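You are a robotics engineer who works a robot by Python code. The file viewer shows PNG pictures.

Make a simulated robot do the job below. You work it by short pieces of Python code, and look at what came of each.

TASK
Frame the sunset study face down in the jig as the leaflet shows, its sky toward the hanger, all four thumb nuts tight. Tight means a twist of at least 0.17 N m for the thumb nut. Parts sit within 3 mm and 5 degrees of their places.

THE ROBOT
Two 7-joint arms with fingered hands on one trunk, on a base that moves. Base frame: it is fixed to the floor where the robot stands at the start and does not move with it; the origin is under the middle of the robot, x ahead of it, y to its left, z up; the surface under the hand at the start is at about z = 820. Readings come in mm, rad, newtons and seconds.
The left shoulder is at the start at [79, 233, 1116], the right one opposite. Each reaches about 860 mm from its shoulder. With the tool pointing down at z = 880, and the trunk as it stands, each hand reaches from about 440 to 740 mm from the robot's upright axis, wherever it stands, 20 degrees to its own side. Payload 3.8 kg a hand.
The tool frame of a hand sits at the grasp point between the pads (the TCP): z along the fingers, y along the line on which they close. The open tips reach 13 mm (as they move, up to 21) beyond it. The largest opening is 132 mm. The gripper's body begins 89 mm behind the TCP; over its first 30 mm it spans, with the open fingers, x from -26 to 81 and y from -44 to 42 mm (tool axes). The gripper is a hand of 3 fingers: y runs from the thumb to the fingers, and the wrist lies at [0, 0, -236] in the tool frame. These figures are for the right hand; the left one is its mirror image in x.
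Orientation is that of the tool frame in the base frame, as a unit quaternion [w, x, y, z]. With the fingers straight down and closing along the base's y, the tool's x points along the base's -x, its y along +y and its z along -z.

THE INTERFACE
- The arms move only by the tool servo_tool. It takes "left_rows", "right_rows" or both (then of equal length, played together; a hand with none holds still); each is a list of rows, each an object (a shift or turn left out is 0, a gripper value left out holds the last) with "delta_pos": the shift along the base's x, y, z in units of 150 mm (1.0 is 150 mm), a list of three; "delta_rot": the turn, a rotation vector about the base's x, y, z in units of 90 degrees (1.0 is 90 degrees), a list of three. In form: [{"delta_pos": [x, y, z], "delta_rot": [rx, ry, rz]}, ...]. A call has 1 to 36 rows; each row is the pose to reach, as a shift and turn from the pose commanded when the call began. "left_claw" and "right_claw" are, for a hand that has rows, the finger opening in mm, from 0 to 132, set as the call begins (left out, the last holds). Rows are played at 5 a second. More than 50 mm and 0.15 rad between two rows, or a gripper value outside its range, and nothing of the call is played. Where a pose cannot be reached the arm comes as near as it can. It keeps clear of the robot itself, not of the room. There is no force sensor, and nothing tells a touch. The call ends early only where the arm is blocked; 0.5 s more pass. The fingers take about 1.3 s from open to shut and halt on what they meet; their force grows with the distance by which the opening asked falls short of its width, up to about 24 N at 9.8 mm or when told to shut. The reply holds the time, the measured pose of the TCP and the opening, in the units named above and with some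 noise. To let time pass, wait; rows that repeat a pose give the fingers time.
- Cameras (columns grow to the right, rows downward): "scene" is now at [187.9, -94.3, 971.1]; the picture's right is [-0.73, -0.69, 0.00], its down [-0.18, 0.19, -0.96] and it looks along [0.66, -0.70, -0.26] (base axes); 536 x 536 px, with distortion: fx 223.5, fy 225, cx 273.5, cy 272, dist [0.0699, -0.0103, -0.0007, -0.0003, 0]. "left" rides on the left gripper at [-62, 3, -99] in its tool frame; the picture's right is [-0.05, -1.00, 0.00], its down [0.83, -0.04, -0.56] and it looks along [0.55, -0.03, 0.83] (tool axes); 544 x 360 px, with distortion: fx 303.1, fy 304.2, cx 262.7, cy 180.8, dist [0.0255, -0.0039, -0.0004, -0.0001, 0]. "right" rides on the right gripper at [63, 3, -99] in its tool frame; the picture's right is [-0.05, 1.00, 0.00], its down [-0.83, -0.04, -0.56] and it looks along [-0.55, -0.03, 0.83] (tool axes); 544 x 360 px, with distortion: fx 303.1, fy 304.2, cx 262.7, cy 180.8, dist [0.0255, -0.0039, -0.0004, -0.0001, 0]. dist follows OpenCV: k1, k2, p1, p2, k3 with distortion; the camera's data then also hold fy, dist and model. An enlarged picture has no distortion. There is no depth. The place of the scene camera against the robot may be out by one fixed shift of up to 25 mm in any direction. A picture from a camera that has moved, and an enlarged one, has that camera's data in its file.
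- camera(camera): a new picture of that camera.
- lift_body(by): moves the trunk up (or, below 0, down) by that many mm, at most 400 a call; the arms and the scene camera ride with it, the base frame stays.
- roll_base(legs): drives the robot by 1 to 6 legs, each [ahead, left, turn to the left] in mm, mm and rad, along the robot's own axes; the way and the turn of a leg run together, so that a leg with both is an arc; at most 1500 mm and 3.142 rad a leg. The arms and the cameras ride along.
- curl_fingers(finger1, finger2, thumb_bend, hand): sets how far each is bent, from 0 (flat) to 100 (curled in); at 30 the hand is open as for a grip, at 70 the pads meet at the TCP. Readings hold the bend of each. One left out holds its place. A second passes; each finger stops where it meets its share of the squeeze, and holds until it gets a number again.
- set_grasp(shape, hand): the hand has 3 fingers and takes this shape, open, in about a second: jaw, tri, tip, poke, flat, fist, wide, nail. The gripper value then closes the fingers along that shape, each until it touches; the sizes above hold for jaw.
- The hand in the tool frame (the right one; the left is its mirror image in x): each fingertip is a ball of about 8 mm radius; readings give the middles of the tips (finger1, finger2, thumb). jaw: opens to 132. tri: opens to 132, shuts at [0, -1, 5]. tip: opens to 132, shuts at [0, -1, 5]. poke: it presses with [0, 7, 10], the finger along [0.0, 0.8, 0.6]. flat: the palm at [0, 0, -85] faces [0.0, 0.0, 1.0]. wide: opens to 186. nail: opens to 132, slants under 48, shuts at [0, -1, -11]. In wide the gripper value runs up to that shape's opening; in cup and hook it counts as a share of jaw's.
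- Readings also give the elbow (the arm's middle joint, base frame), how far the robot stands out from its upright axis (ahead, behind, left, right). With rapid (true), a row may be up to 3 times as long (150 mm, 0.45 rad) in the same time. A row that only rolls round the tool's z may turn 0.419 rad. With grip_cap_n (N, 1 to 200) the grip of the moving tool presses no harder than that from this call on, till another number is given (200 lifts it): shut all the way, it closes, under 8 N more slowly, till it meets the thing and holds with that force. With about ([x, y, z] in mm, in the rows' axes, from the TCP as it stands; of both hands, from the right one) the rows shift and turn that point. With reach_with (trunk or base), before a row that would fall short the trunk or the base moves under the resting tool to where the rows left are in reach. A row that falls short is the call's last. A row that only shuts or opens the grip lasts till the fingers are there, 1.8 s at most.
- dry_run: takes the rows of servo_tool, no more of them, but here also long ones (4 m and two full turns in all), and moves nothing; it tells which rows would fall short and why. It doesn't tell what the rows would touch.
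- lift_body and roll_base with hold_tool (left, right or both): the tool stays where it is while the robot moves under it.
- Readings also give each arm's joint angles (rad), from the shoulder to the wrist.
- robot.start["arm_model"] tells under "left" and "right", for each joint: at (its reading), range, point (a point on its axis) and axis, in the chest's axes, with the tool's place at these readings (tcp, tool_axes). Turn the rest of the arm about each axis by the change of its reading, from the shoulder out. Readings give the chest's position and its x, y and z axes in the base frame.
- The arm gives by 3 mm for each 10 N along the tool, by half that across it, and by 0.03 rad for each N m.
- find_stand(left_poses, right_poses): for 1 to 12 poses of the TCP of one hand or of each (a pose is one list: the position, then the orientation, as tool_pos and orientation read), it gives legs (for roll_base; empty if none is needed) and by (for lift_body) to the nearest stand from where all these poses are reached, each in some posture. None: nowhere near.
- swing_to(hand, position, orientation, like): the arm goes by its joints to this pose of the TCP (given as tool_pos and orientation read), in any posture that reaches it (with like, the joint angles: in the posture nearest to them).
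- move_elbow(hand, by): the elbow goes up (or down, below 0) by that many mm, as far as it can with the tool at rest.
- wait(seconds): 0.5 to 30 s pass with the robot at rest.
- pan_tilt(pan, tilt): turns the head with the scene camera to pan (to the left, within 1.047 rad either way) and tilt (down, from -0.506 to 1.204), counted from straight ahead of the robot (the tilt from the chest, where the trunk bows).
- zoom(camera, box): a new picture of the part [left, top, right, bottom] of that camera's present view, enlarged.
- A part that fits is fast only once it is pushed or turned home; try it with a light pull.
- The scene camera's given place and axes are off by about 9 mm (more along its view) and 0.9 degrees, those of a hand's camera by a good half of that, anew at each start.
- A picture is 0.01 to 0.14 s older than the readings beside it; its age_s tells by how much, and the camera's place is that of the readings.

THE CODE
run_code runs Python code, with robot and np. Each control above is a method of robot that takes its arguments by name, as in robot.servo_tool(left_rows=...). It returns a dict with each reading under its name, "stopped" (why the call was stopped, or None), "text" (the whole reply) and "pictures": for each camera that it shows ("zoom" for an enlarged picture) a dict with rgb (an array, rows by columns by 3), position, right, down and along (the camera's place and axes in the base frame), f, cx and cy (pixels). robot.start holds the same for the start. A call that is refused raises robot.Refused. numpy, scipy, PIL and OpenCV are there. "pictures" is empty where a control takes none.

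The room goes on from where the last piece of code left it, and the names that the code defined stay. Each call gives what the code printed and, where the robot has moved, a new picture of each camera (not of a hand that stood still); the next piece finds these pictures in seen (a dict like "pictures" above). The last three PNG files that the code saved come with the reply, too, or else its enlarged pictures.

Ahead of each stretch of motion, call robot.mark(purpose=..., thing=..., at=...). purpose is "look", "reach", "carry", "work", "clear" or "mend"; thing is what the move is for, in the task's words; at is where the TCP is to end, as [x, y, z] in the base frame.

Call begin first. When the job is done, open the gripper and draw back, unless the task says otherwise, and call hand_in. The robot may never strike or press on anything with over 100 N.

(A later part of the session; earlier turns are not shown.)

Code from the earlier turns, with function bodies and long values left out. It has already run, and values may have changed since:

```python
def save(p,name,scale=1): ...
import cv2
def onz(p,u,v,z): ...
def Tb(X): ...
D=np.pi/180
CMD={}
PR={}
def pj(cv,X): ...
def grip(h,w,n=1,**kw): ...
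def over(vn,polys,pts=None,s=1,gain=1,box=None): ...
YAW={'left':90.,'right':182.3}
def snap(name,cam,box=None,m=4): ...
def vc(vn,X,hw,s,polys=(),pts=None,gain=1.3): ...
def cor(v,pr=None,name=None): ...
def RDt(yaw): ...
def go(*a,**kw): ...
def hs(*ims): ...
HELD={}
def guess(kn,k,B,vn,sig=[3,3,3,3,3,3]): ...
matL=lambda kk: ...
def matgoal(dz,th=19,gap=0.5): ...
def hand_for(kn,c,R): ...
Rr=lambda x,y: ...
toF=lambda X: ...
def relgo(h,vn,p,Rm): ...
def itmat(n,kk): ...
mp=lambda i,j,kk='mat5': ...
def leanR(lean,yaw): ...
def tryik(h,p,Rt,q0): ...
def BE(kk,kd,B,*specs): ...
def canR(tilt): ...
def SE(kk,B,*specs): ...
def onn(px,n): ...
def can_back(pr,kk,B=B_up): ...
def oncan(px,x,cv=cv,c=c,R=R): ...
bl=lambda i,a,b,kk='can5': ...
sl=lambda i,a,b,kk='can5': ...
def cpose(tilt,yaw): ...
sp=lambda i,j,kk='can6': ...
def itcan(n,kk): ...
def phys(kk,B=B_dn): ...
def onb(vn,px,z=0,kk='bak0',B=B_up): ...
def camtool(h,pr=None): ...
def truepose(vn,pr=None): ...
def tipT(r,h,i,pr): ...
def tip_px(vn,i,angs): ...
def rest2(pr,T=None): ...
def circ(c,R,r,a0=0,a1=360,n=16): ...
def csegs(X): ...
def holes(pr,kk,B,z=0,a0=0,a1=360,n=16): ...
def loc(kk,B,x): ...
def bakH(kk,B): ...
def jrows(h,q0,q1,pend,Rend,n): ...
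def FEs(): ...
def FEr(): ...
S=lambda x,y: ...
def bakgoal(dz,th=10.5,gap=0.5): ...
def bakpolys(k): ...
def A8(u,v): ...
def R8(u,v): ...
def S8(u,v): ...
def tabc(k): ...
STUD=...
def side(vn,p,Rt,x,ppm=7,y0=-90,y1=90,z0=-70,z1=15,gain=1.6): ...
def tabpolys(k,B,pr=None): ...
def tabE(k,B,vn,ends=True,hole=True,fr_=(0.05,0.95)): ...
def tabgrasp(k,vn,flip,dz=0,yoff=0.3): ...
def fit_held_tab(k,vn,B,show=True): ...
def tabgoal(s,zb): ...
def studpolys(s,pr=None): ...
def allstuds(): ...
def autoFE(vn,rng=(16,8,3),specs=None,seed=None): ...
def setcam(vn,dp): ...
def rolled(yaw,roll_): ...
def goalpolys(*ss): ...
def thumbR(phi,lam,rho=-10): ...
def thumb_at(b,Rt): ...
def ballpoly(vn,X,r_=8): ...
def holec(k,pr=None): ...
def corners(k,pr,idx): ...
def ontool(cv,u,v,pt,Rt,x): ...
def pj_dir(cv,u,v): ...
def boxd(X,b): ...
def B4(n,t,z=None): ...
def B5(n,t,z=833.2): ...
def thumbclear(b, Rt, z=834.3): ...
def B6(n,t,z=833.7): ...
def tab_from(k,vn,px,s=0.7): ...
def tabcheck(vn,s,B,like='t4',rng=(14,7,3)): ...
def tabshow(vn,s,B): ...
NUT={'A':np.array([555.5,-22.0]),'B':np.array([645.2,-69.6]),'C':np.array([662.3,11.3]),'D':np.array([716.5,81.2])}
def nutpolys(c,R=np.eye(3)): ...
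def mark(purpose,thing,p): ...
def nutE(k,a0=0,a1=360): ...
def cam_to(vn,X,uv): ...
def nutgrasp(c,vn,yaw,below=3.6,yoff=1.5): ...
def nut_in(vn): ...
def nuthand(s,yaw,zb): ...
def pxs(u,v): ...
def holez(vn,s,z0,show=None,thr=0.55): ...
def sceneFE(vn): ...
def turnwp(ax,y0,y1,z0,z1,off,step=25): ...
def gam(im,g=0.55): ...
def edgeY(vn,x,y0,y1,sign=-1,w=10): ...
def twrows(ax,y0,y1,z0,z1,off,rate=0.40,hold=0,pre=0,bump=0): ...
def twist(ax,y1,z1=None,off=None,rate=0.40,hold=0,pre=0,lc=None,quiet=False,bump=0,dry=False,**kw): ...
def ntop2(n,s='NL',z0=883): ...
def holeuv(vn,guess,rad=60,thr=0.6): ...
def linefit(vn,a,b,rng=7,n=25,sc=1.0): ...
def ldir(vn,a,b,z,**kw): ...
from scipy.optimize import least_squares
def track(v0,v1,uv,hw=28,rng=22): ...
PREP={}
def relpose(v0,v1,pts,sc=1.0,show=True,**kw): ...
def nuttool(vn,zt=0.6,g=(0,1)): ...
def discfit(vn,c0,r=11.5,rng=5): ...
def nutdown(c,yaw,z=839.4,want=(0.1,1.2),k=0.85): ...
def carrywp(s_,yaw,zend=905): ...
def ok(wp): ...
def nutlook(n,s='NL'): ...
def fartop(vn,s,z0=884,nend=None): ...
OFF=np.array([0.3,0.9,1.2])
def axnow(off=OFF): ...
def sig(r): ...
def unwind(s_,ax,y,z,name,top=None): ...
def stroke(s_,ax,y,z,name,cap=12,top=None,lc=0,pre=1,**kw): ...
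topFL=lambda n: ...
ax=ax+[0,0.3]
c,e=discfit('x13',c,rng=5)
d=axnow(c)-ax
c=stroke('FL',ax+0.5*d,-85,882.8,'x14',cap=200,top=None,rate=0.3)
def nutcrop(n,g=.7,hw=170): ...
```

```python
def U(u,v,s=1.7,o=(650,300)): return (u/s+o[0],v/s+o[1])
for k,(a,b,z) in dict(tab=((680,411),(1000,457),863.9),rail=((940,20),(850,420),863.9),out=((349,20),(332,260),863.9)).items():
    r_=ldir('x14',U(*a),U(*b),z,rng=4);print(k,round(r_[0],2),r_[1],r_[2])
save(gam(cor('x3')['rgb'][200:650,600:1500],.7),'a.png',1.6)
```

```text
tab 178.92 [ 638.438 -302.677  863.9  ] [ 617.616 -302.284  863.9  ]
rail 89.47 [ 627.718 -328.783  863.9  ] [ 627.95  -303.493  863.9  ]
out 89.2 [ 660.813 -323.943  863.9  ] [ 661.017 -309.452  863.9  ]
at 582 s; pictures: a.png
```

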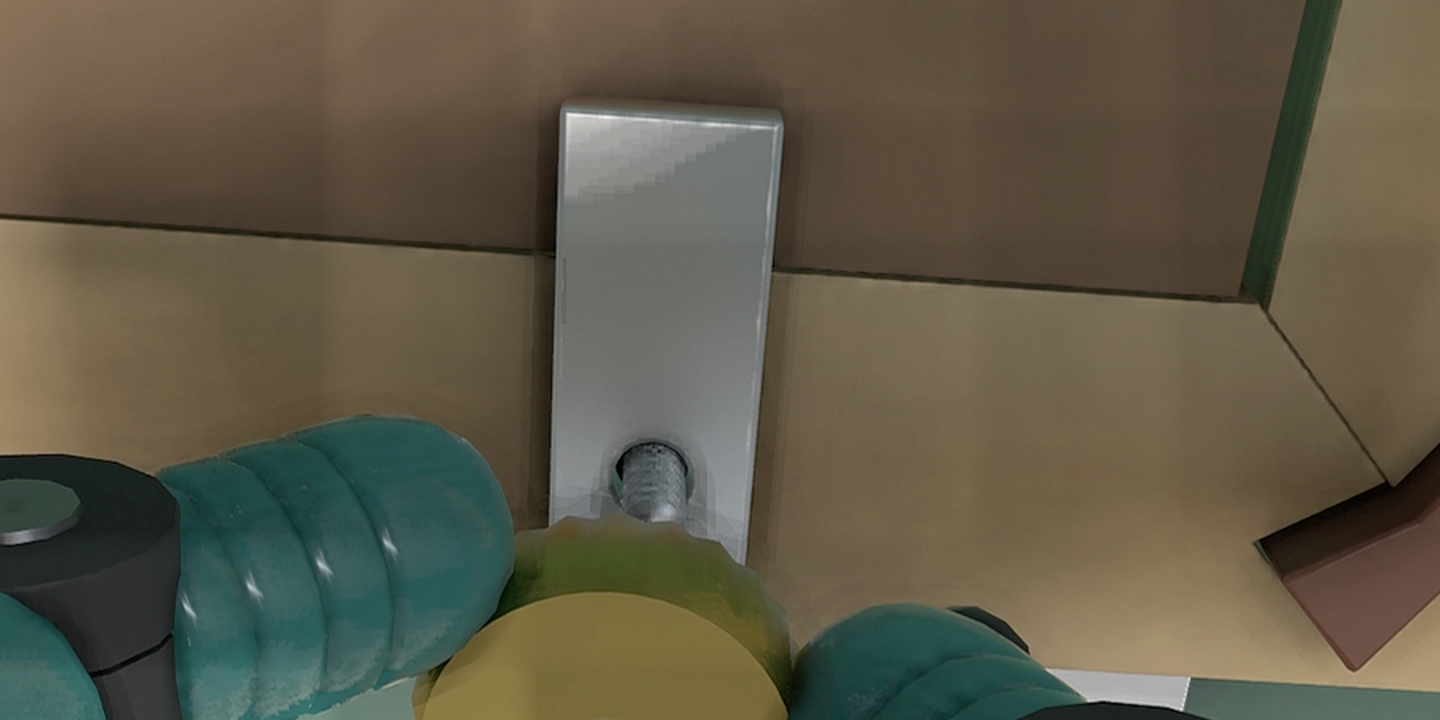

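```python
c=stroke('FL',axnow(),-125,882.8,'x15',cap=200,top=None,rate=0.18,pre=0)
save(hs(nutcrop('x14'),nutcrop('x15')),'b.png',2.1)
save(gam(cor('x15')['rgb'],.7),'a.png',0.68)
```

```text
x15 held: nut in hand [1.11 0.95 1.38] 0.35 fingers 14.5 14.7 lag 0.61 j7 -2.60
at 583 s; pictures: scene, left, b.png, a.png
```

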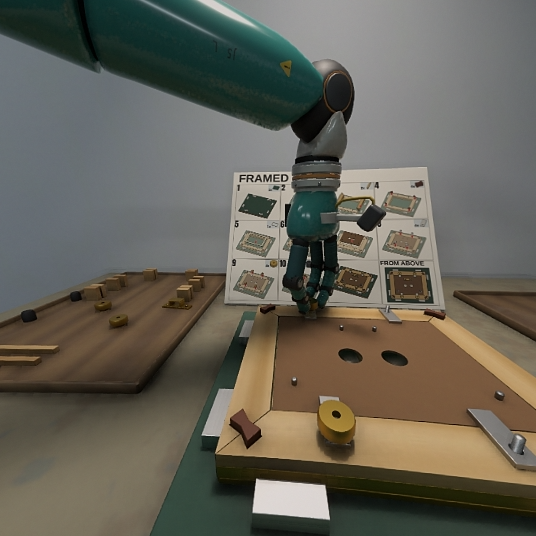

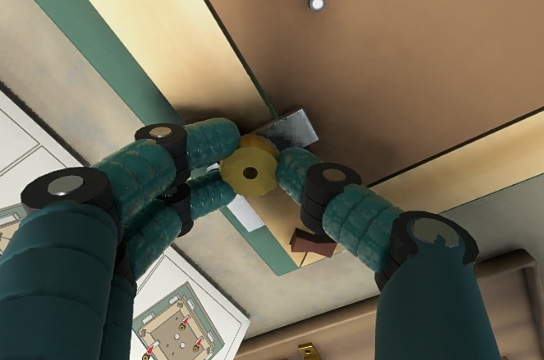

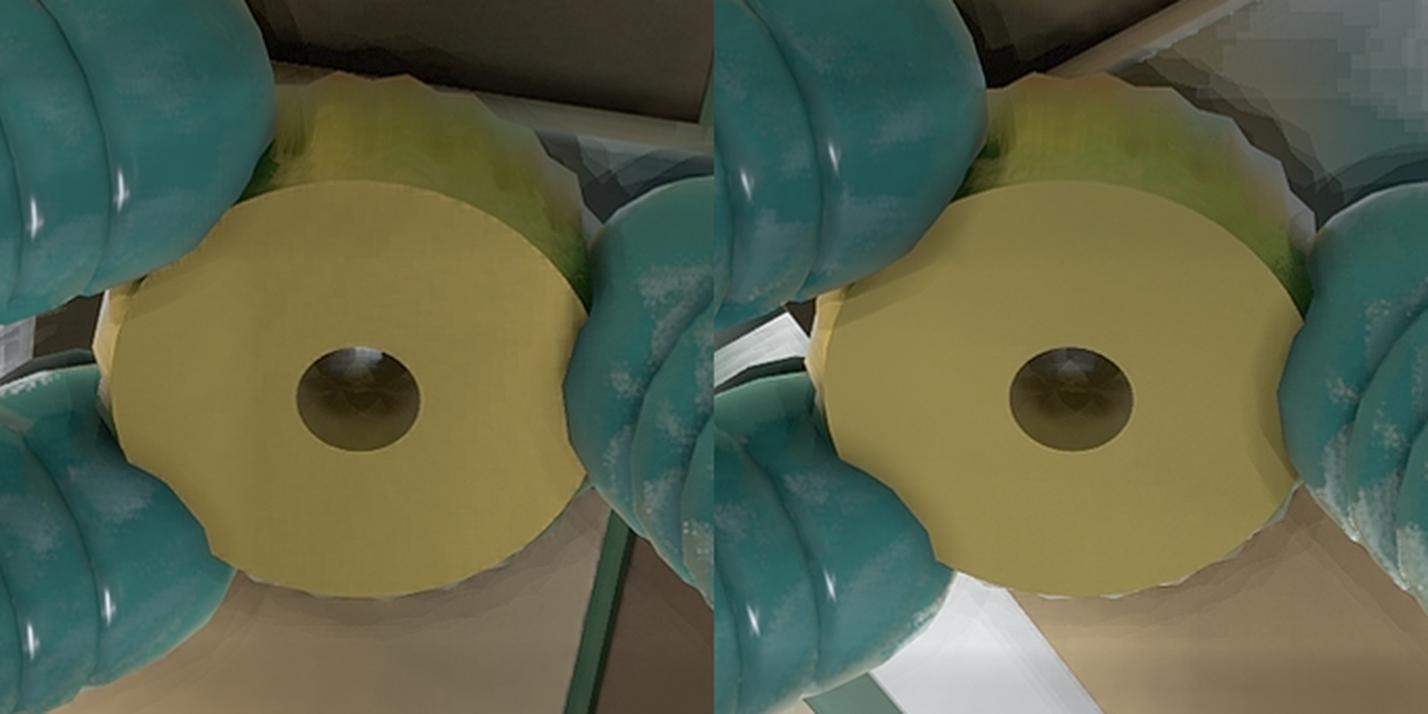

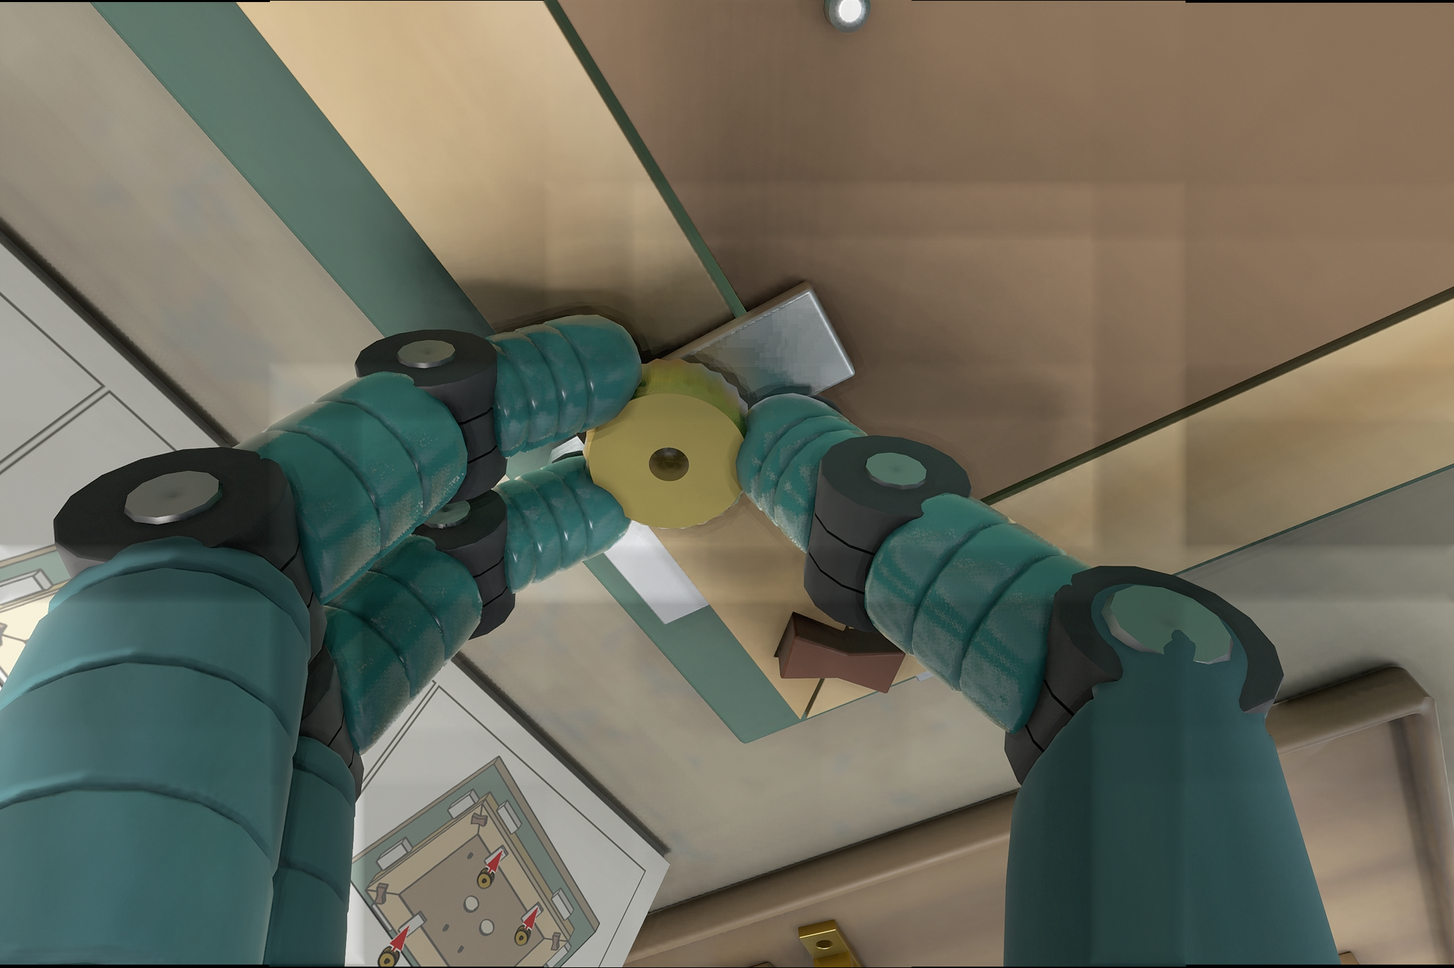

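```python
mark('clear','thumb nut',Tb(CMD['left'][0]))
r=grip('left',32);nutlook('x16','FL');print(sig(r),topFL('x16s'))
pts=[(105,388,850),(437,683,830),(668,853,820),(745,742,828),(667,623,846),(500,757,870),(487,880,920),(523,938,920),(471,904,920),(825,943,828),(1425,712,830),(395,853,920),(560,905,900),(920,677,846)]
x=relpose('x15','x16',pts,sc=0.68);print('twist N m',abs(x[2])*D/0.03)
save(gam(cor('x16')['rgb'],.7),'a.png',0.68)
```

```text
left pos [ 642.849 -299.479  883.3  ] yaw -124.86 z-axis [   0.1   -0.2 -100. ] err [-0.621 -1.448  0.5  ] [-0.089 -0.072  0.138] grip 31.5 tri 
   tips [[-12.2, 22.7, 4.6], [11.6, 23.4, 5.9], [-0.8, -25.5, 3.5]] q [1.962, 0.475, -1.517, 1.222, -1.414, 1.395, -2.606] elbow [ 495.  -44. 1166.]
t 584.7 base [ 104.818 -266.002] head -0.003 chest z 1132.5 stopped None
fingers 22.7 23.4 lag 0.14 j7 -2.61 (np.float64(882.35), np.float64(616.04), np.float64(373.8))
11 pts rot [-0.029 -0.004 -0.652] +- [0.022 0.027 0.024] shift [ 0.17 -0.84  0.35] rms 0.38
twist N m 0.3791244273366721
at 585 s; pictures: scene, left, a.png
```

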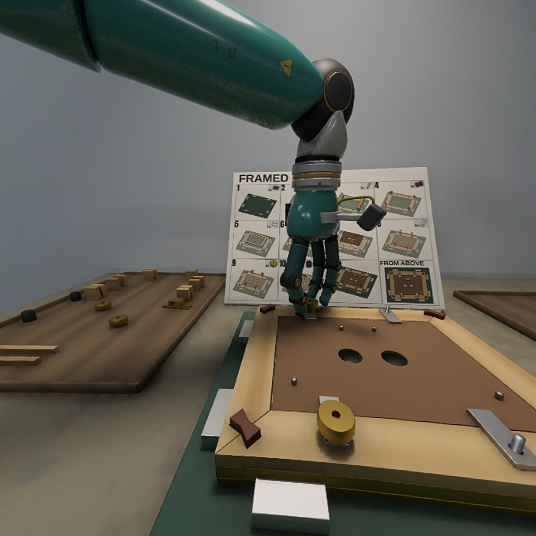

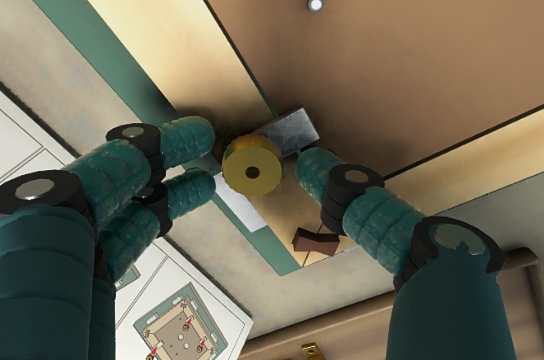

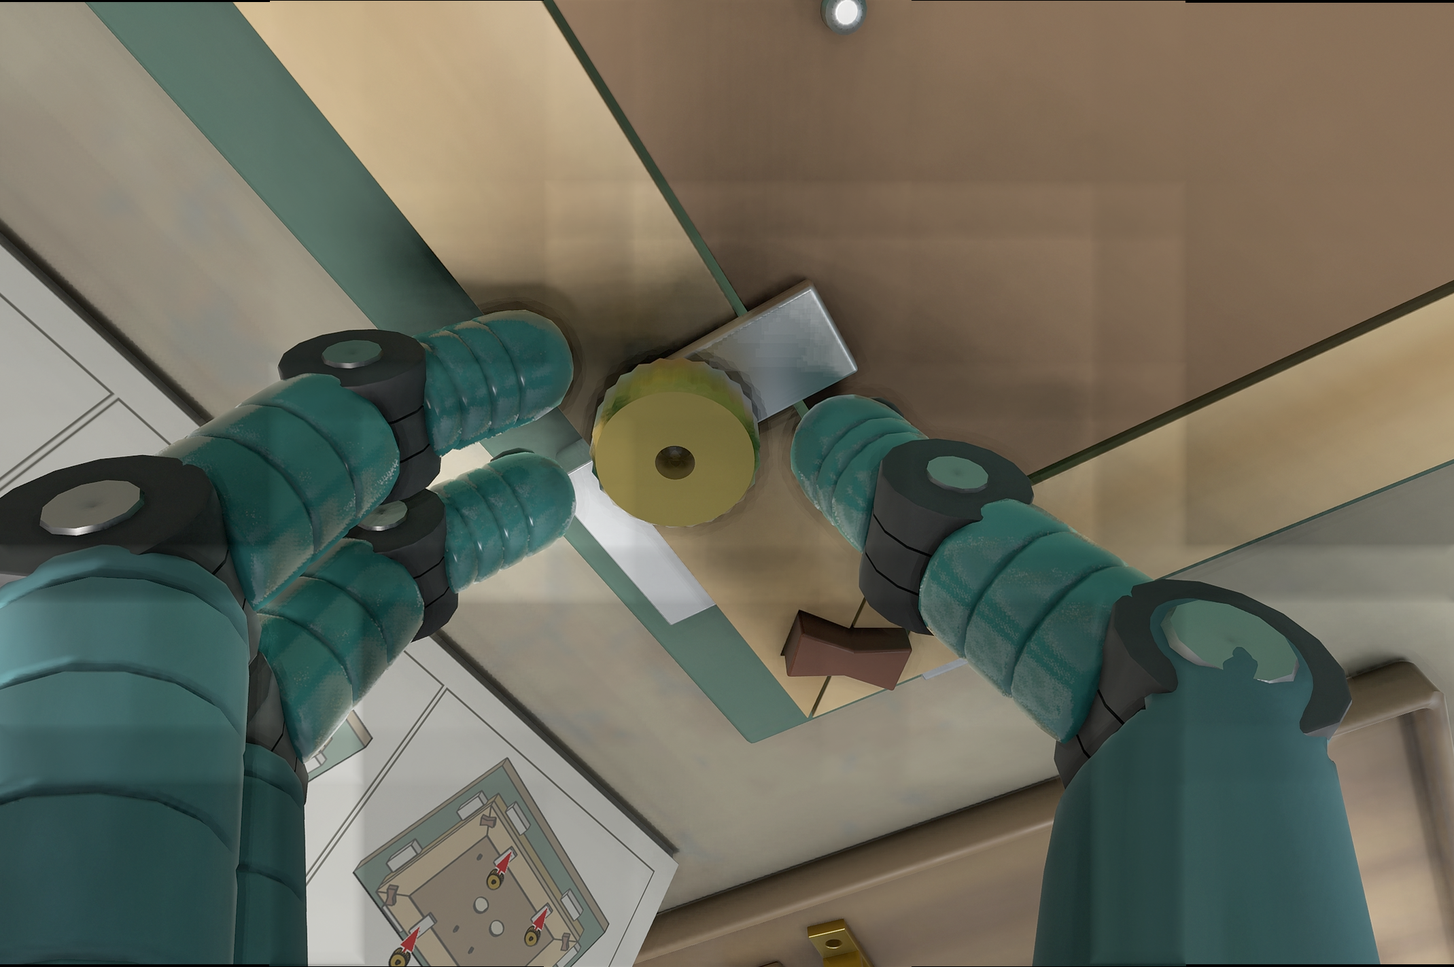

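```python
for k,(a,b,z) in dict(tab=((765,419),(850,376),867.9),tabend=((818,295),(852,360),867.9),out=((245,17),(460,288),863.9),jig=((585,560),(740,730),828)).items():
    r_=ldir('x16',a,b,z,rng=4,sc=0.68);print(k,round(r_[0],2),r_[1],r_[2])
def reachwp(c,yaw,zh=866):
    p=Tb(CMD['left'][0]);y0=YAW['left'];e=np.r_[np.array(c)-(RDt(yaw)@[0,1.3,0])[:2],zh]
    u=(e-p)*[1,1,0];u/=np.linalg.norm(u)
    return [(np.r_[p[:2],912],y0+(yaw-y0)*.03,14),(np.r_[(p+0.5*(e-p))[:2],925],y0+(yaw-y0)*.5,40),(np.r_[e[:2]-10*u[:2],895],yaw-(yaw-y0)*.02,35),(e,yaw,20)]
wp=reachwp(NUT['C'],30);print(ok(wp))
mark('reach','thumb nut',wp[-1][0]);r=go(left=wp)
snap('y1','left');PR['v_y1']=PR['v_u4'].copy()
c,e=discfit('y1',[0,1.3,27.5],rng=22);c,e=discfit('y1',c,rng=8);print(c,e)
pt,Rt=truepose('y1');save(vc('y1',pt+Rt@c,330,1.3,nutpolys(pt+Rt@c)[:2]),'a.png')
```

```text
tab 179.14 [ 632.61  -289.651  867.9  ] [ 617.754 -289.427  867.9  ]
tabend 88.85 [ 616.206 -303.486  867.9  ] [ 616.447 -291.536  867.9  ]
out 89.35 [ 660.301 -372.412  863.9  ] [ 660.767 -331.281  863.9  ]
jig 89.76 [ 697.233 -258.089  828.   ] [ 697.537 -184.992  828.   ]
True
left pos [661.949   9.896 864.2  ] yaw 30.09 z-axis [  -0.2    0.4 -100. ] err [-1.001 -0.278 -1.8  ] [0.205 0.102 0.086] grip 31.9 tri 
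   tips [[-11.6, 24.3, 4.9], [11.6, 23.4, 5.9], [-0.8, -25.5, 3.5]] q [1.881, 1.152, -1.737, 1.487, -1.337, 1.222, -0.372] elbow [ 425.  162. 1198.]
t 590.1 base [ 104.726 -266.042] head -0.003 chest z 1136.0 stopped None
[-0.258  1.614 26.473] 0.12350022331259962
at 590 s; pictures: scene, left, a.png
```

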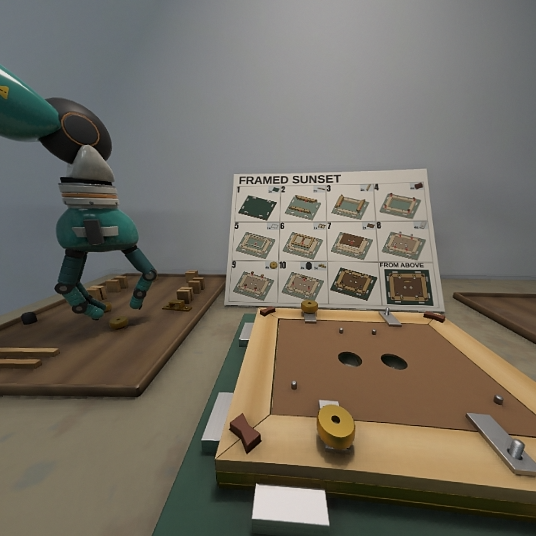

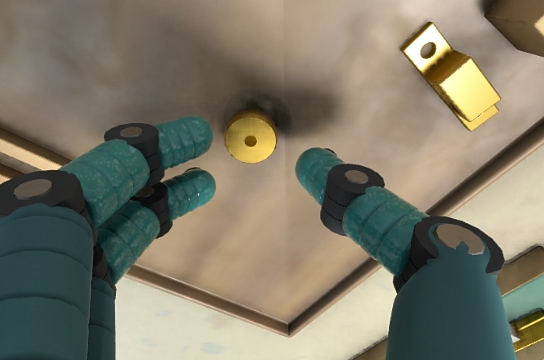

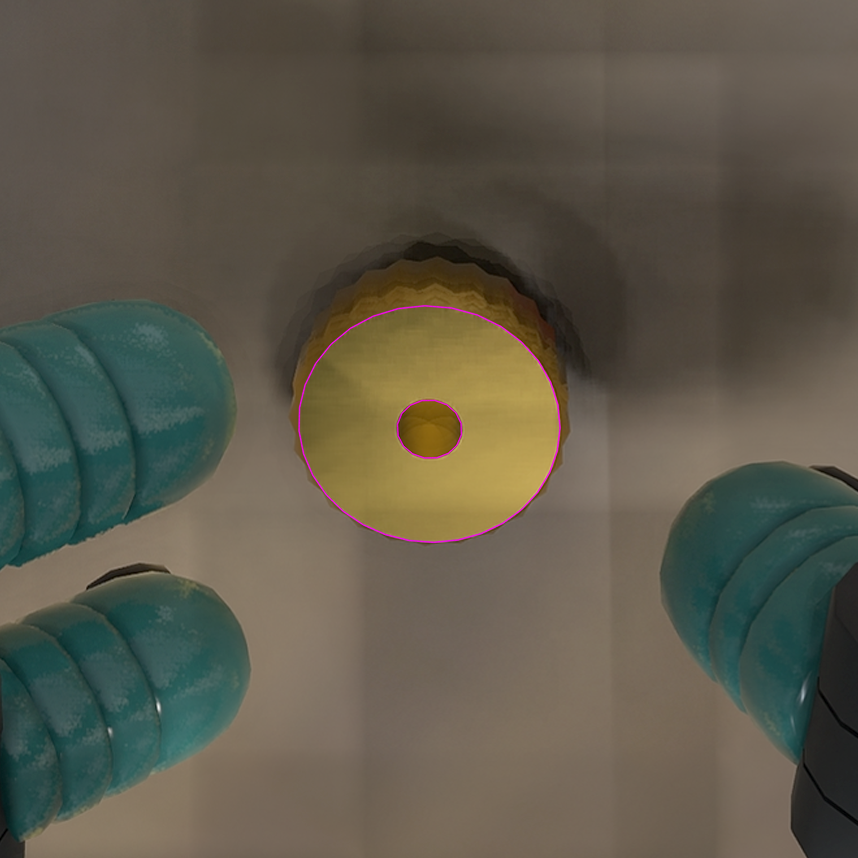

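```python
wp=nutdown(c,30,z=839.5);mark('reach','thumb nut',wp[-1][0])
go(left=wp,quiet=True)
r=grip('left',0,grip_cap_n=10)
snap('y2','left');PR['v_y2']=PR['v_u4'].copy();c,e=discfit('y2',[0,1.2,1.5],rng=10);print(c,e)
pt,Rt=truepose('y2');save(vc('y2',pt+Rt@c,260,1.6,nutpolys(pt+Rt@c)),'a.png')
HELD['nut']=(c,HELD['nut'][1]);best=None
for y in (160,170,180,185,190,195,200):
    if ok(carrywp('FR',y)+[(np.r_[STUD['FR'],883],y,20)]): best=y
    else: break
print(best)
```

```text
left pos [662.318  10.814 839.9  ] yaw 29.97 z-axis [   0.     0.4 -100. ] err [-0.72   0.183  0.4  ] [ 0.256 -0.    -0.029] grip 16.9 tri 
   tips [[-11.6, 16.8, 4.5], [12.7, 16.0, 4.8], [0.1, -17.6, 4.8]] q [1.836, 1.131, -1.744, 1.473, -1.36, 1.178, -0.37] elbow [ 432.  160. 1185.]
t 592.5 base [ 104.818 -266.002] head -0.003 chest z 1136.0 stopped None
[0.206 1.2   1.061] 0.42958234995688976
200
at 592 s; pictures: scene, left, a.png
```

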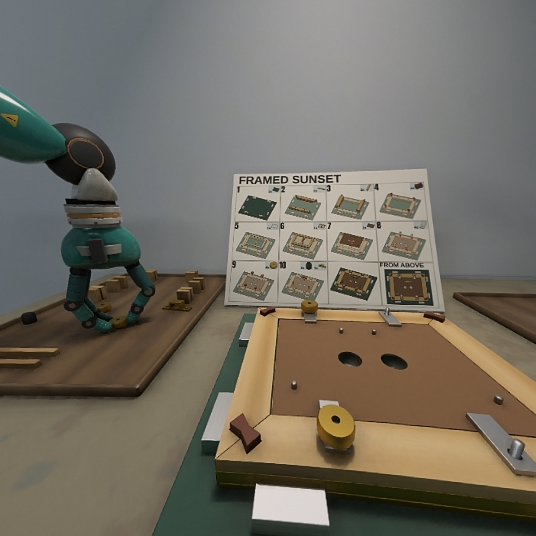

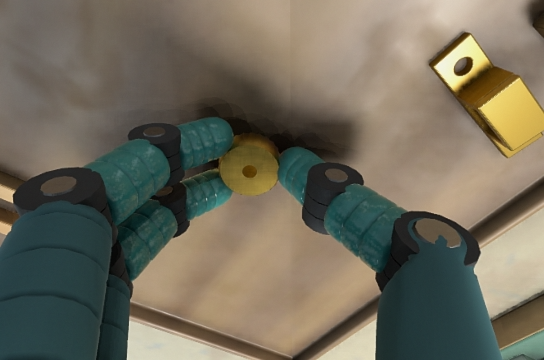

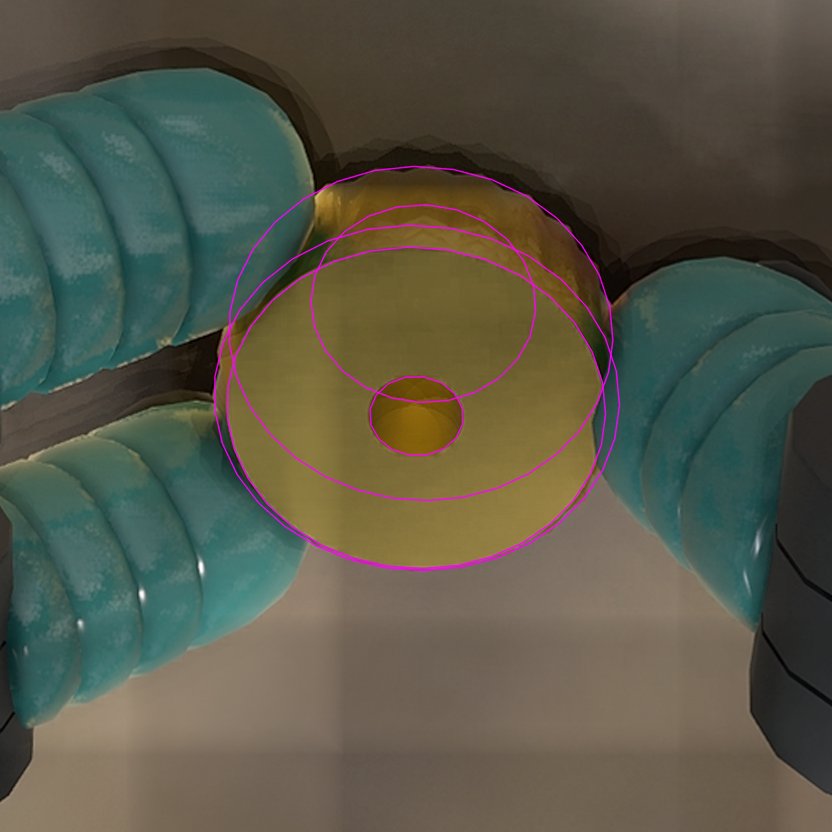

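```python
def carrywp(s_,yaw,zend=905,bias=(0,0)):
    p=Tb(CMD['left'][0]);y0=YAW['left'];e=np.r_[STUD[s_]+bias,zend]-RDt(yaw)@HELD['nut'][0]*[1,1,0]
    u=(e-p)*[1,1,0];u/=np.linalg.norm(u)
    return [(p+[0,0,22],y0,10),(np.r_[p[:2]+25*u[:2],905],y0+(yaw-y0)*.06,25),(np.r_[e[:2]-30*u[:2],920],yaw-(yaw-y0)*.06,40),(e,yaw,15)]
wp=carrywp('FR',196,912,(-0.3,1.8));print(ok(wp));mark('carry','thumb nut',np.r_[STUD['FR'],886])
go(left=wp)
nutlook('y3','FR');c,e=discfit('y3',HELD['nut'][0],rng=8);print(c,e)
pt,Rt=truepose('y3');print(pt+Rt@c)
save(vc('y3',pt+Rt@c+[-10,0,-8],330,1.5,nutpolys(pt+Rt@c)[:2]),'a.png');save(cor('y3s'),'b.png',1.8)
```

```text
True
left pos [ 644.379 -407.101  913.9  ] yaw -164.02 z-axis [   0.1   -0.4 -100. ] err [ 0.708 -0.498  1.9  ] [-0.216 -0.077 -0.02 ] grip 17.7 tri 
   tips [[-11.6, 16.8, 4.5], [12.7, 16.0, 4.8], [0.1, -17.6, 4.8]] q [2.189, 0.068, -1.871, 0.681, -0.932, 1.342, 2.798] elbow [ 453. -180. 1196.]
t 598.3 base [ 104.818 -266.002] head -0.003 chest z 1136.5 stopped None
[0.335 1.31  0.779] 0.27082909113801
[ 645.816 -407.529  912.676]
at 598 s; pictures: scene, left, a.png, b.png
```

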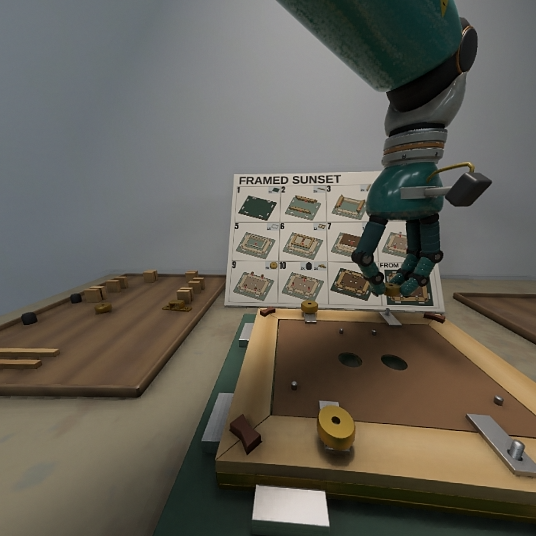

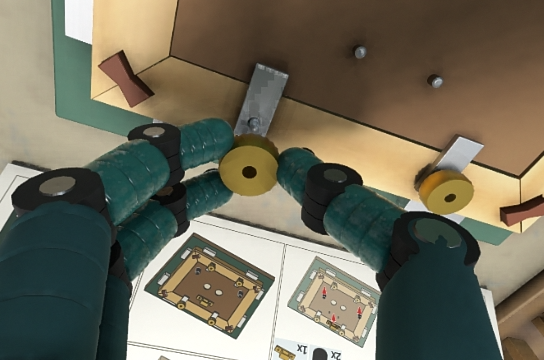

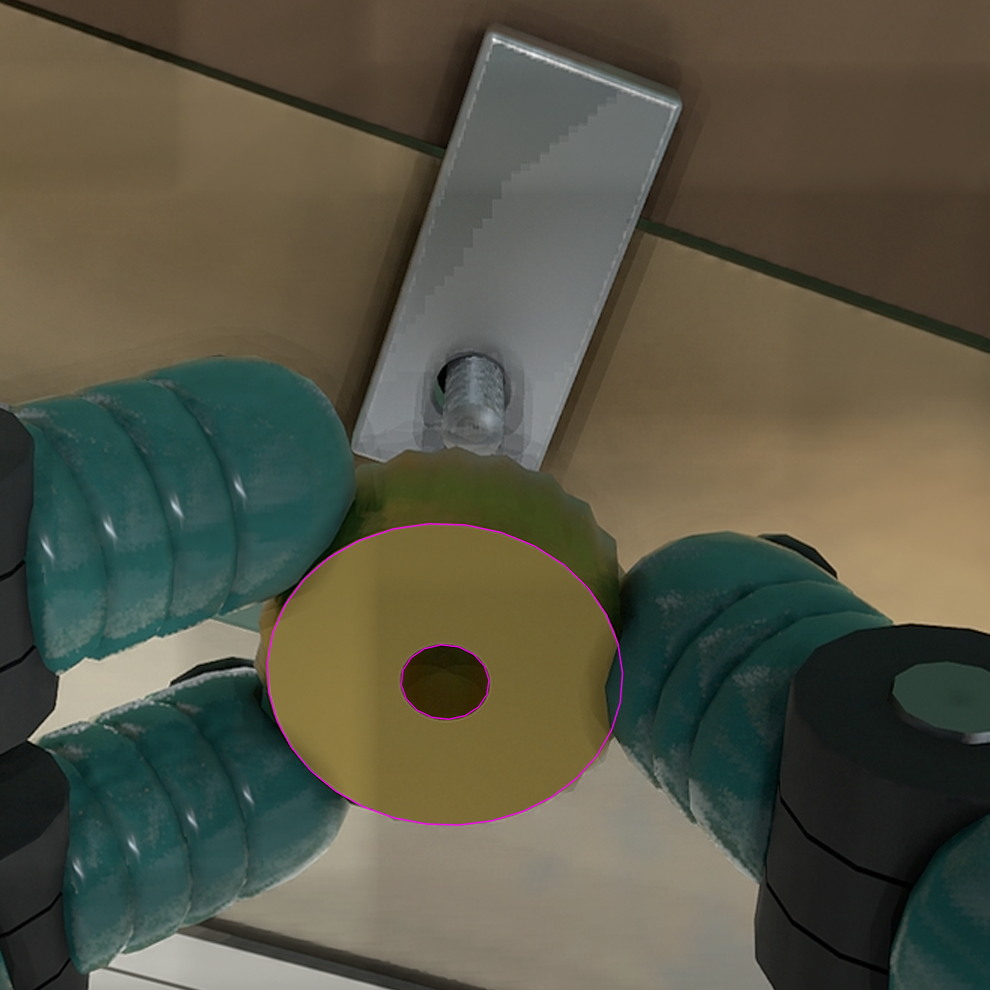

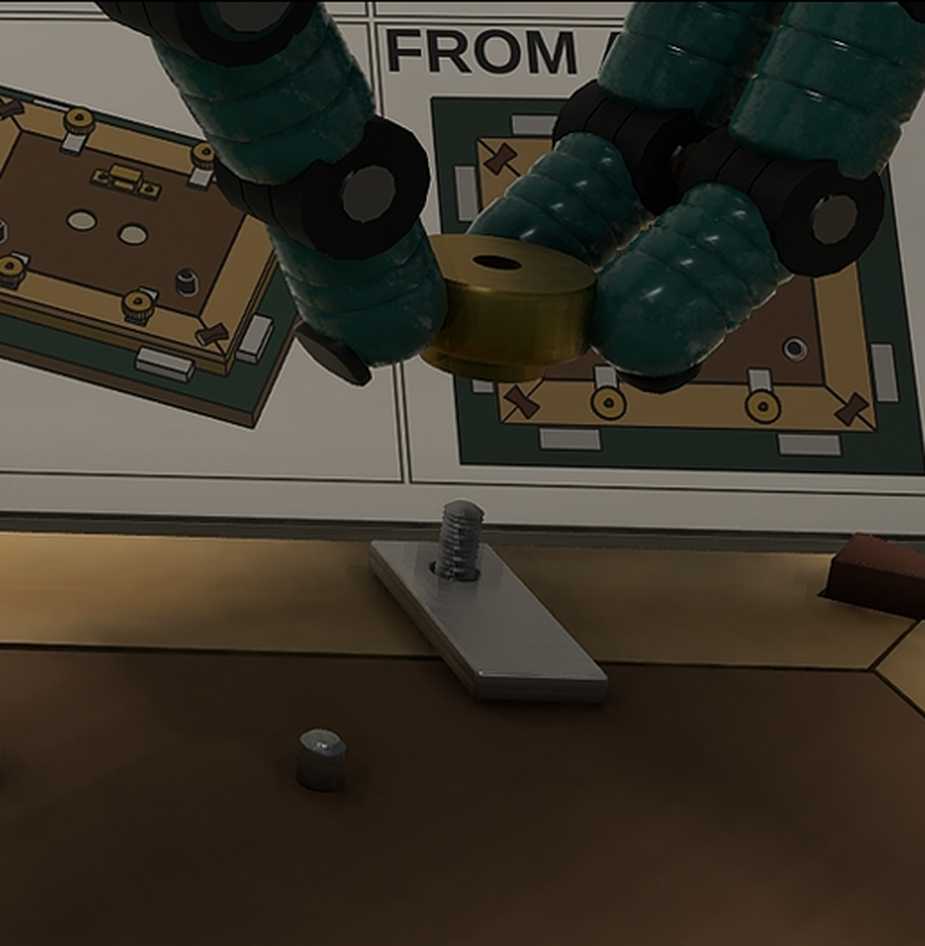

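```python
def studrel(vn,c,uvh,uvn,uvs,guess):
    """stud tip relative to the nut's top (table axes) from the hand view vn and the scene view vn+'s'"""
    cv=cor(vn);cs=cor(vn+'s');pt,Rt=truepose(vn);N0=pt+Rt@c
    def res(d): return np.r_[(pj(cv,N0+d)[0]-uvh)/8,((pj(cs,N0+d)[0]-pj(cs,N0)[0])-(np.array(uvs)-uvn))/4]
    s=least_squares(res,guess);print('stud rel',s.x.round(2),'res mm',s.fun.round(2),'stud at',N0+s.x);return s.x
cv=cor('y3'); c_=pj(cv,pt+Rt@c+[-10,0,-8])[0]
uvh=c_-330+np.array([472,417])/1.5
d=studrel('y3',c,uvh,np.array([496,262])/1.8,np.array([464,512])/1.8,[0,0,-35])
S=pt+Rt@c+d;pol=[circ(S,np.eye(3),2.5),circ(S-[0,0,9.5],np.eye(3),2.5)]
a=vc('y3',S,70,5,pol,gain=1.5)
cam_to('y3s',pt+Rt@c,np.array([496,262])/1.8);b=vc('y3s',S,70,5,pol,gain=2);save(hs(a,b),'a.png')
print(discfit('y3',Rt.T@(np.r_[STUD['FL']+[1,2],882]-pt),rng=14))
for k,(a,b,z) in dict(tabL=((480,70),(360,420),867.9),tabR=((675,130),(550,440),867.9),rail=((20,12),(420,150),863.9)).items():
    r_=ldir('y3',c_-330+np.array(a)/1.5,c_-330+np.array(b)/1.5,z,rng=5);print(k,round(r_[0],2),r_[1],r_[2])
```

```text
stud rel [ -3.01   0.28 -34.88] res mm [0.25 0.34 0.33 0.2 ] stud at [ 642.807 -407.247  877.798]
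(array([  29.818, -104.465,   29.838]), np.float64(0.22617116735480275))
tabL -0.76 [ 619.251 -415.224  867.9  ] [ 650.153 -415.631  867.9  ]
tabR -0.74 [ 618.595 -399.087  867.9  ] [ 646.622 -399.448  867.9  ]
rail 89.39 [ 627.494 -449.675  863.9  ] [ 627.841 -417.184  863.9  ]
at 598 s; pictures: a.png
```

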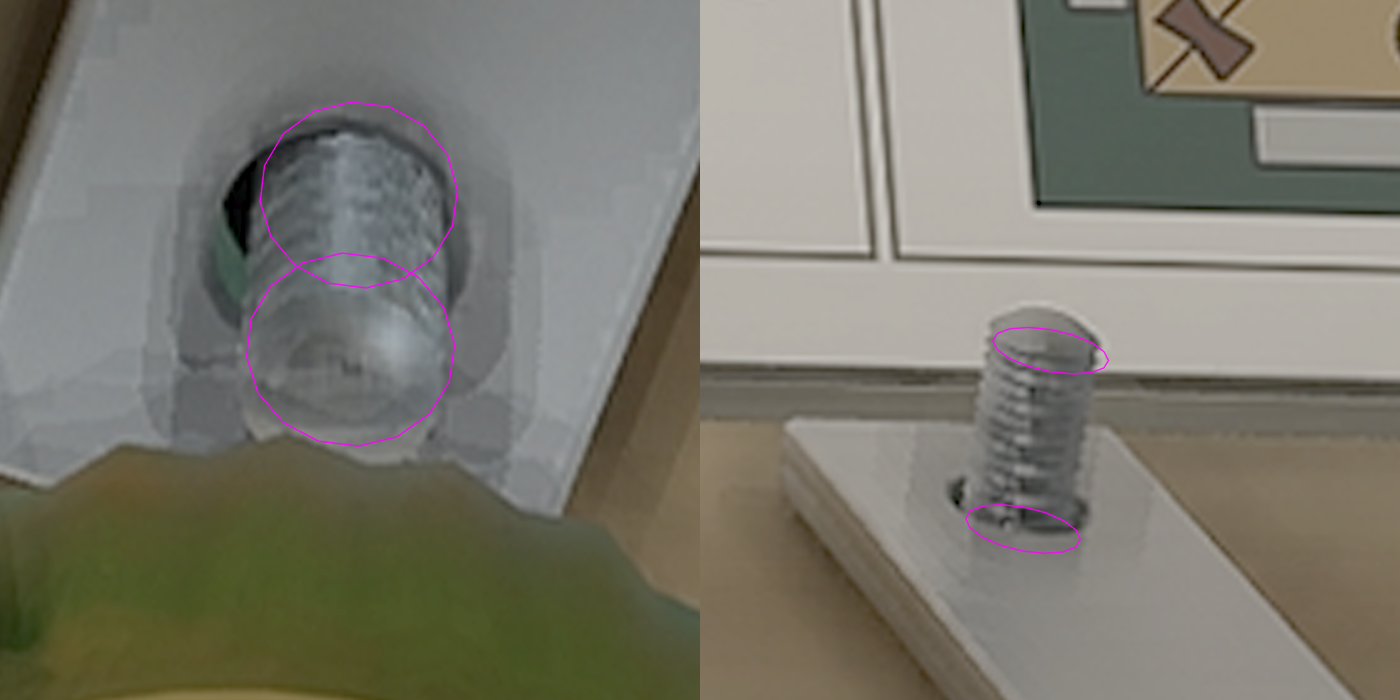

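```python
d=studrel('y3',c,uvh+[-1,3.2],np.array([496,262])/1.8,np.array([464,512])/1.8+[-1,-2.5],[0,0,-35])
p=Tb(CMD['left'][0]);q=np.r_[p[:2]+d[:2]+[-0.3,-0.4],p[2]+d[2]+1.7+13.8+2.0];print(q)
go(left=[(q+[0,0,6],None,8),(q,None,6)])
nutlook('y4','FR');c4,e=discfit('y4',HELD['nut'][0],rng=8);print(c4,e)
pts=[]
save(gam(cor('y3')['rgb'],.7),'b.png',0.68)
save(over('y4s',[],None,s=3,gain=2,box=[150,140,370,380]),'a.png')
```

```text
stud rel [ -2.8    0.34 -34.11] res mm [0.35 0.48 0.46 0.28] stud at [ 643.016 -407.191  878.566]
[ 640.571 -406.665  895.39 ]
left pos [ 640.782 -406.569  895.9  ] yaw -164.02 z-axis [   0.1   -0.4 -100. ] err [0.211 0.096 0.51 ] [-0.216 -0.077 -0.02 ] grip 17.7 tri 
   tips [[-11.6, 16.8, 4.5], [12.7, 16.0, 4.8], [0.1, -17.6, 4.8]] q [2.169, 0.072, -1.881, 0.719, -0.944, 1.306, 2.819] elbow [ 455. -179. 1194.]
t 599.4 base [ 104.818 -266.002] head -0.003 chest z 1136.5 stopped None
[0.353 1.337 0.829] 0.29006026328417406
at 599 s; pictures: scene, left, b.png, a.png
```

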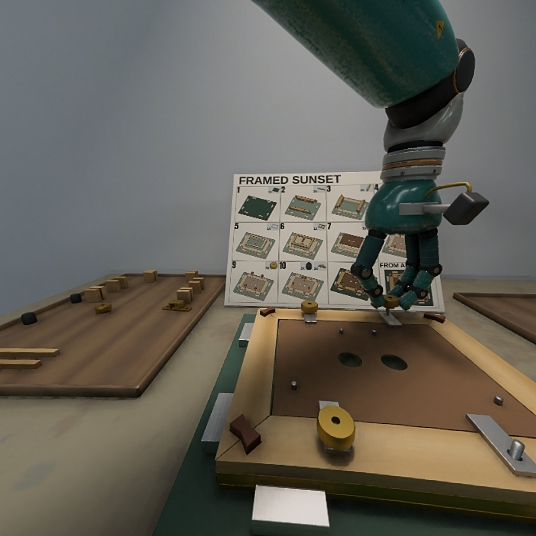

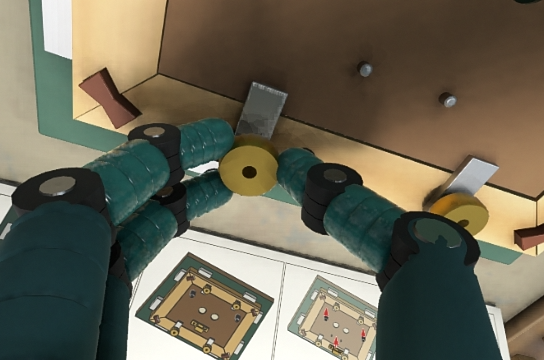

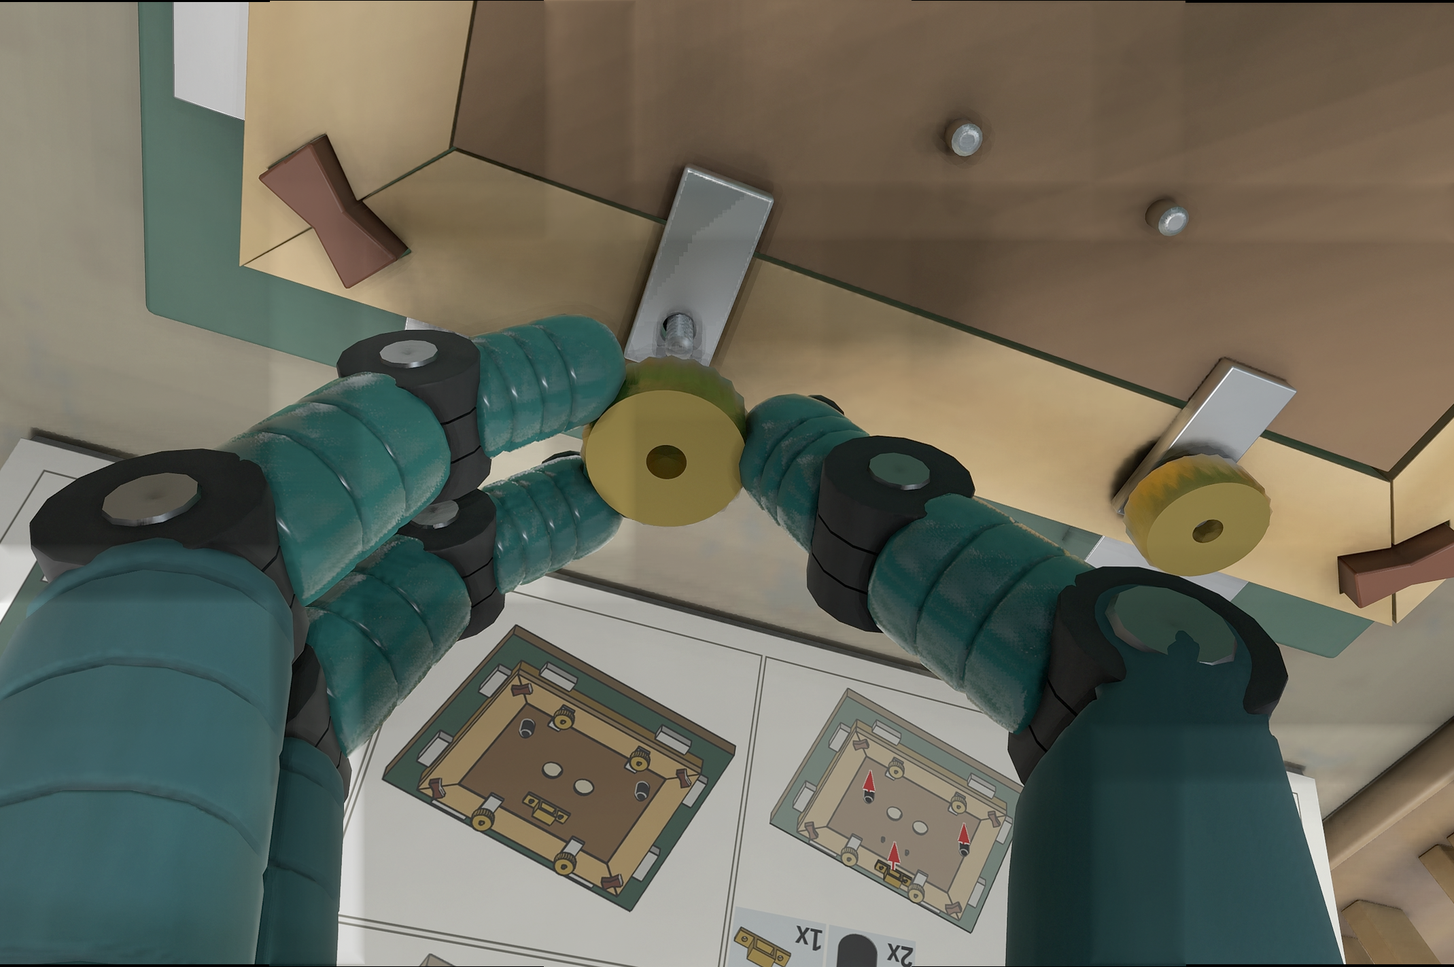

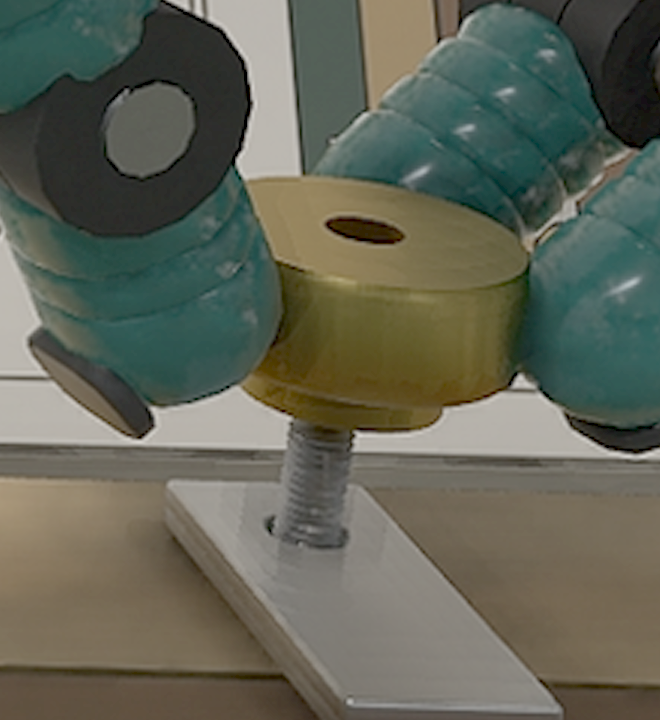

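```python
def warp_to(v0,v1,z):
    """view v1 redrawn as v0 would see the level plane z, by the current poses"""
    c0,c1=cor(v0),cor(v1);h,w=c0['rgb'].shape[:2];q=np.array([[300,100],[1800,100],[1800,900],[300,900]],np.float32)
    r=pj(c1,np.array([onz(c0,*u,z) for u in q])).astype(np.float32);return cv2.warpPerspective(c1['rgb'],cv2.getPerspectiveTransform(q,r),(w,h),flags=cv2.WARP_INVERSE_MAP|cv2.INTER_LINEAR),cv2.getPerspectiveTransform(q,r)
def chain(v0,v1,pts,sc=1.0,hw=26,rng=40,it=2):
    """correct view v1 so that the fixed points (u,v,z) of v0 agree"""
    c0=cor(v0)
    def prep(im):
        g=np.log(im.astype(np.float32).mean(2)+8);g=cv2.GaussianBlur(g,(0,0),1.0);return g-cv2.GaussianBlur(g,(0,0),6)
    A=prep(c0['rgb'])
    for k in range(it):
        X=[];Uv=[];Wp={}
        for u,v,z in pts:
            if z not in Wp: im,Hm=warp_to(v0,v1,z);Wp[z]=(prep(im),Hm)
            PREP['_a'],PREP['_b']=A,Wp[z][0];t=track('_a','_b',(u/sc,v/sc),hw=hw,rng=rng if k==0 else 12)
            if t is None or t[2]<0.6: continue
            X.append(onz(c0,*t[0],z));Uv.append(cv2.perspectiveTransform(t[1].reshape(1,1,2),Wp[z][1])[0,0])
        X=np.array(X);Uv=np.array(Uv);key='v_'+v1;p0=PR[key].copy()
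        def res(p):
            PR[key]=p;return np.r_[(pj(cor(v1),X)-Uv).ravel(),(p[:3]-p0[:3])/0.004]
        s=least_squares(res,p0,loss='soft_l1',f_scale=0.7,x_scale=[.002]*3+[1]*3);PR[key]=s.x
    print('chain',len(X),'pts rms',np.sqrt(np.mean(s.fun[:-3]**2)).round(2),s.x)
pts=[(686,169,867.9),(772,201,867.9),(453,150,863.9),(241,265,863.9),(1225,360,867.9),(1294,390,867.9),(1391,480,863.9),(966,138,869.9),(1172,218,869.9),(262,177,870),(346,286,870),(175,97,846)]
chain('y3','y4',pts,sc=0.68)
p3,R3=truepose('y3');p4,R4=truepose('y4');N3=p3+R3@c;N4=p4+R4@c4;print(N3,N4,N4-N3)
c3_=cor('y3');cs=cor('y4s');uvH=uvh+[-1,3.2]
un=np.array([365,230])/3+[150,140];ub=np.array([306,531])/3+[150,140];ut=np.array([321,432])/3+[150,140]
def res(p):
    S=p[:3];B=np.r_[S[:2],S[2]-9.0];o=pj(cs,N4)[0]-un
    a,b=pj(cs,np.array([B,B+[0,0,8]]))-o;dd=(b-a)/np.linalg.norm(b-a);nn=np.array([-dd[1],dd[0]])
    return np.r_[(pj(c3_,S)[0]-uvH)/8,(a-ub)/4,((ut-a)@nn)/4]
s=least_squares(res,N4+[0,0,-17]);print(s.x,s.x-N4,s.fun)
```

```text
chain 12 pts rms 0.8 [ 0.002  0.001 -0.    -2.566  0.043 -0.824]
[ 645.816 -407.529  912.676] [ 642.116 -407.337  895.942] [ -3.7     0.192 -16.733]
[ 643.391 -407.123  877.626] [  1.276   0.214 -18.317] [ 0.313  0.44   0.192  0.226 -0.229]
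at 599 s; pictures: none, as the robot has not moved
```

```python
p=Tb(CMD['left'][0]);q=np.r_[p[:2]+[1.7,0.2],p[2]-2.0]
go(left=[(q,None,2)],quiet=True)
nutlook('y5','FR');c5,e=discfit('y5',HELD['nut'][0],rng=8);print(c5,e)
chain('y3','y5',pts,sc=0.68);p5,R5=truepose('y5');N5=p5+R5@c5;print(N5,N5-N4)
save(over('y5s',[],None,s=3,gain=2,box=[150,140,370,380]),'a.png')
```

```text
[0.349 1.319 0.803] 0.34609574529161546
chain 12 pts rms 0.9 [ 0.002  0.002 -0.    -1.696  0.647  0.712]
[ 644.118 -408.104  893.679] [ 2.002 -0.767 -2.263]
at 600 s; pictures: scene, a.png
```

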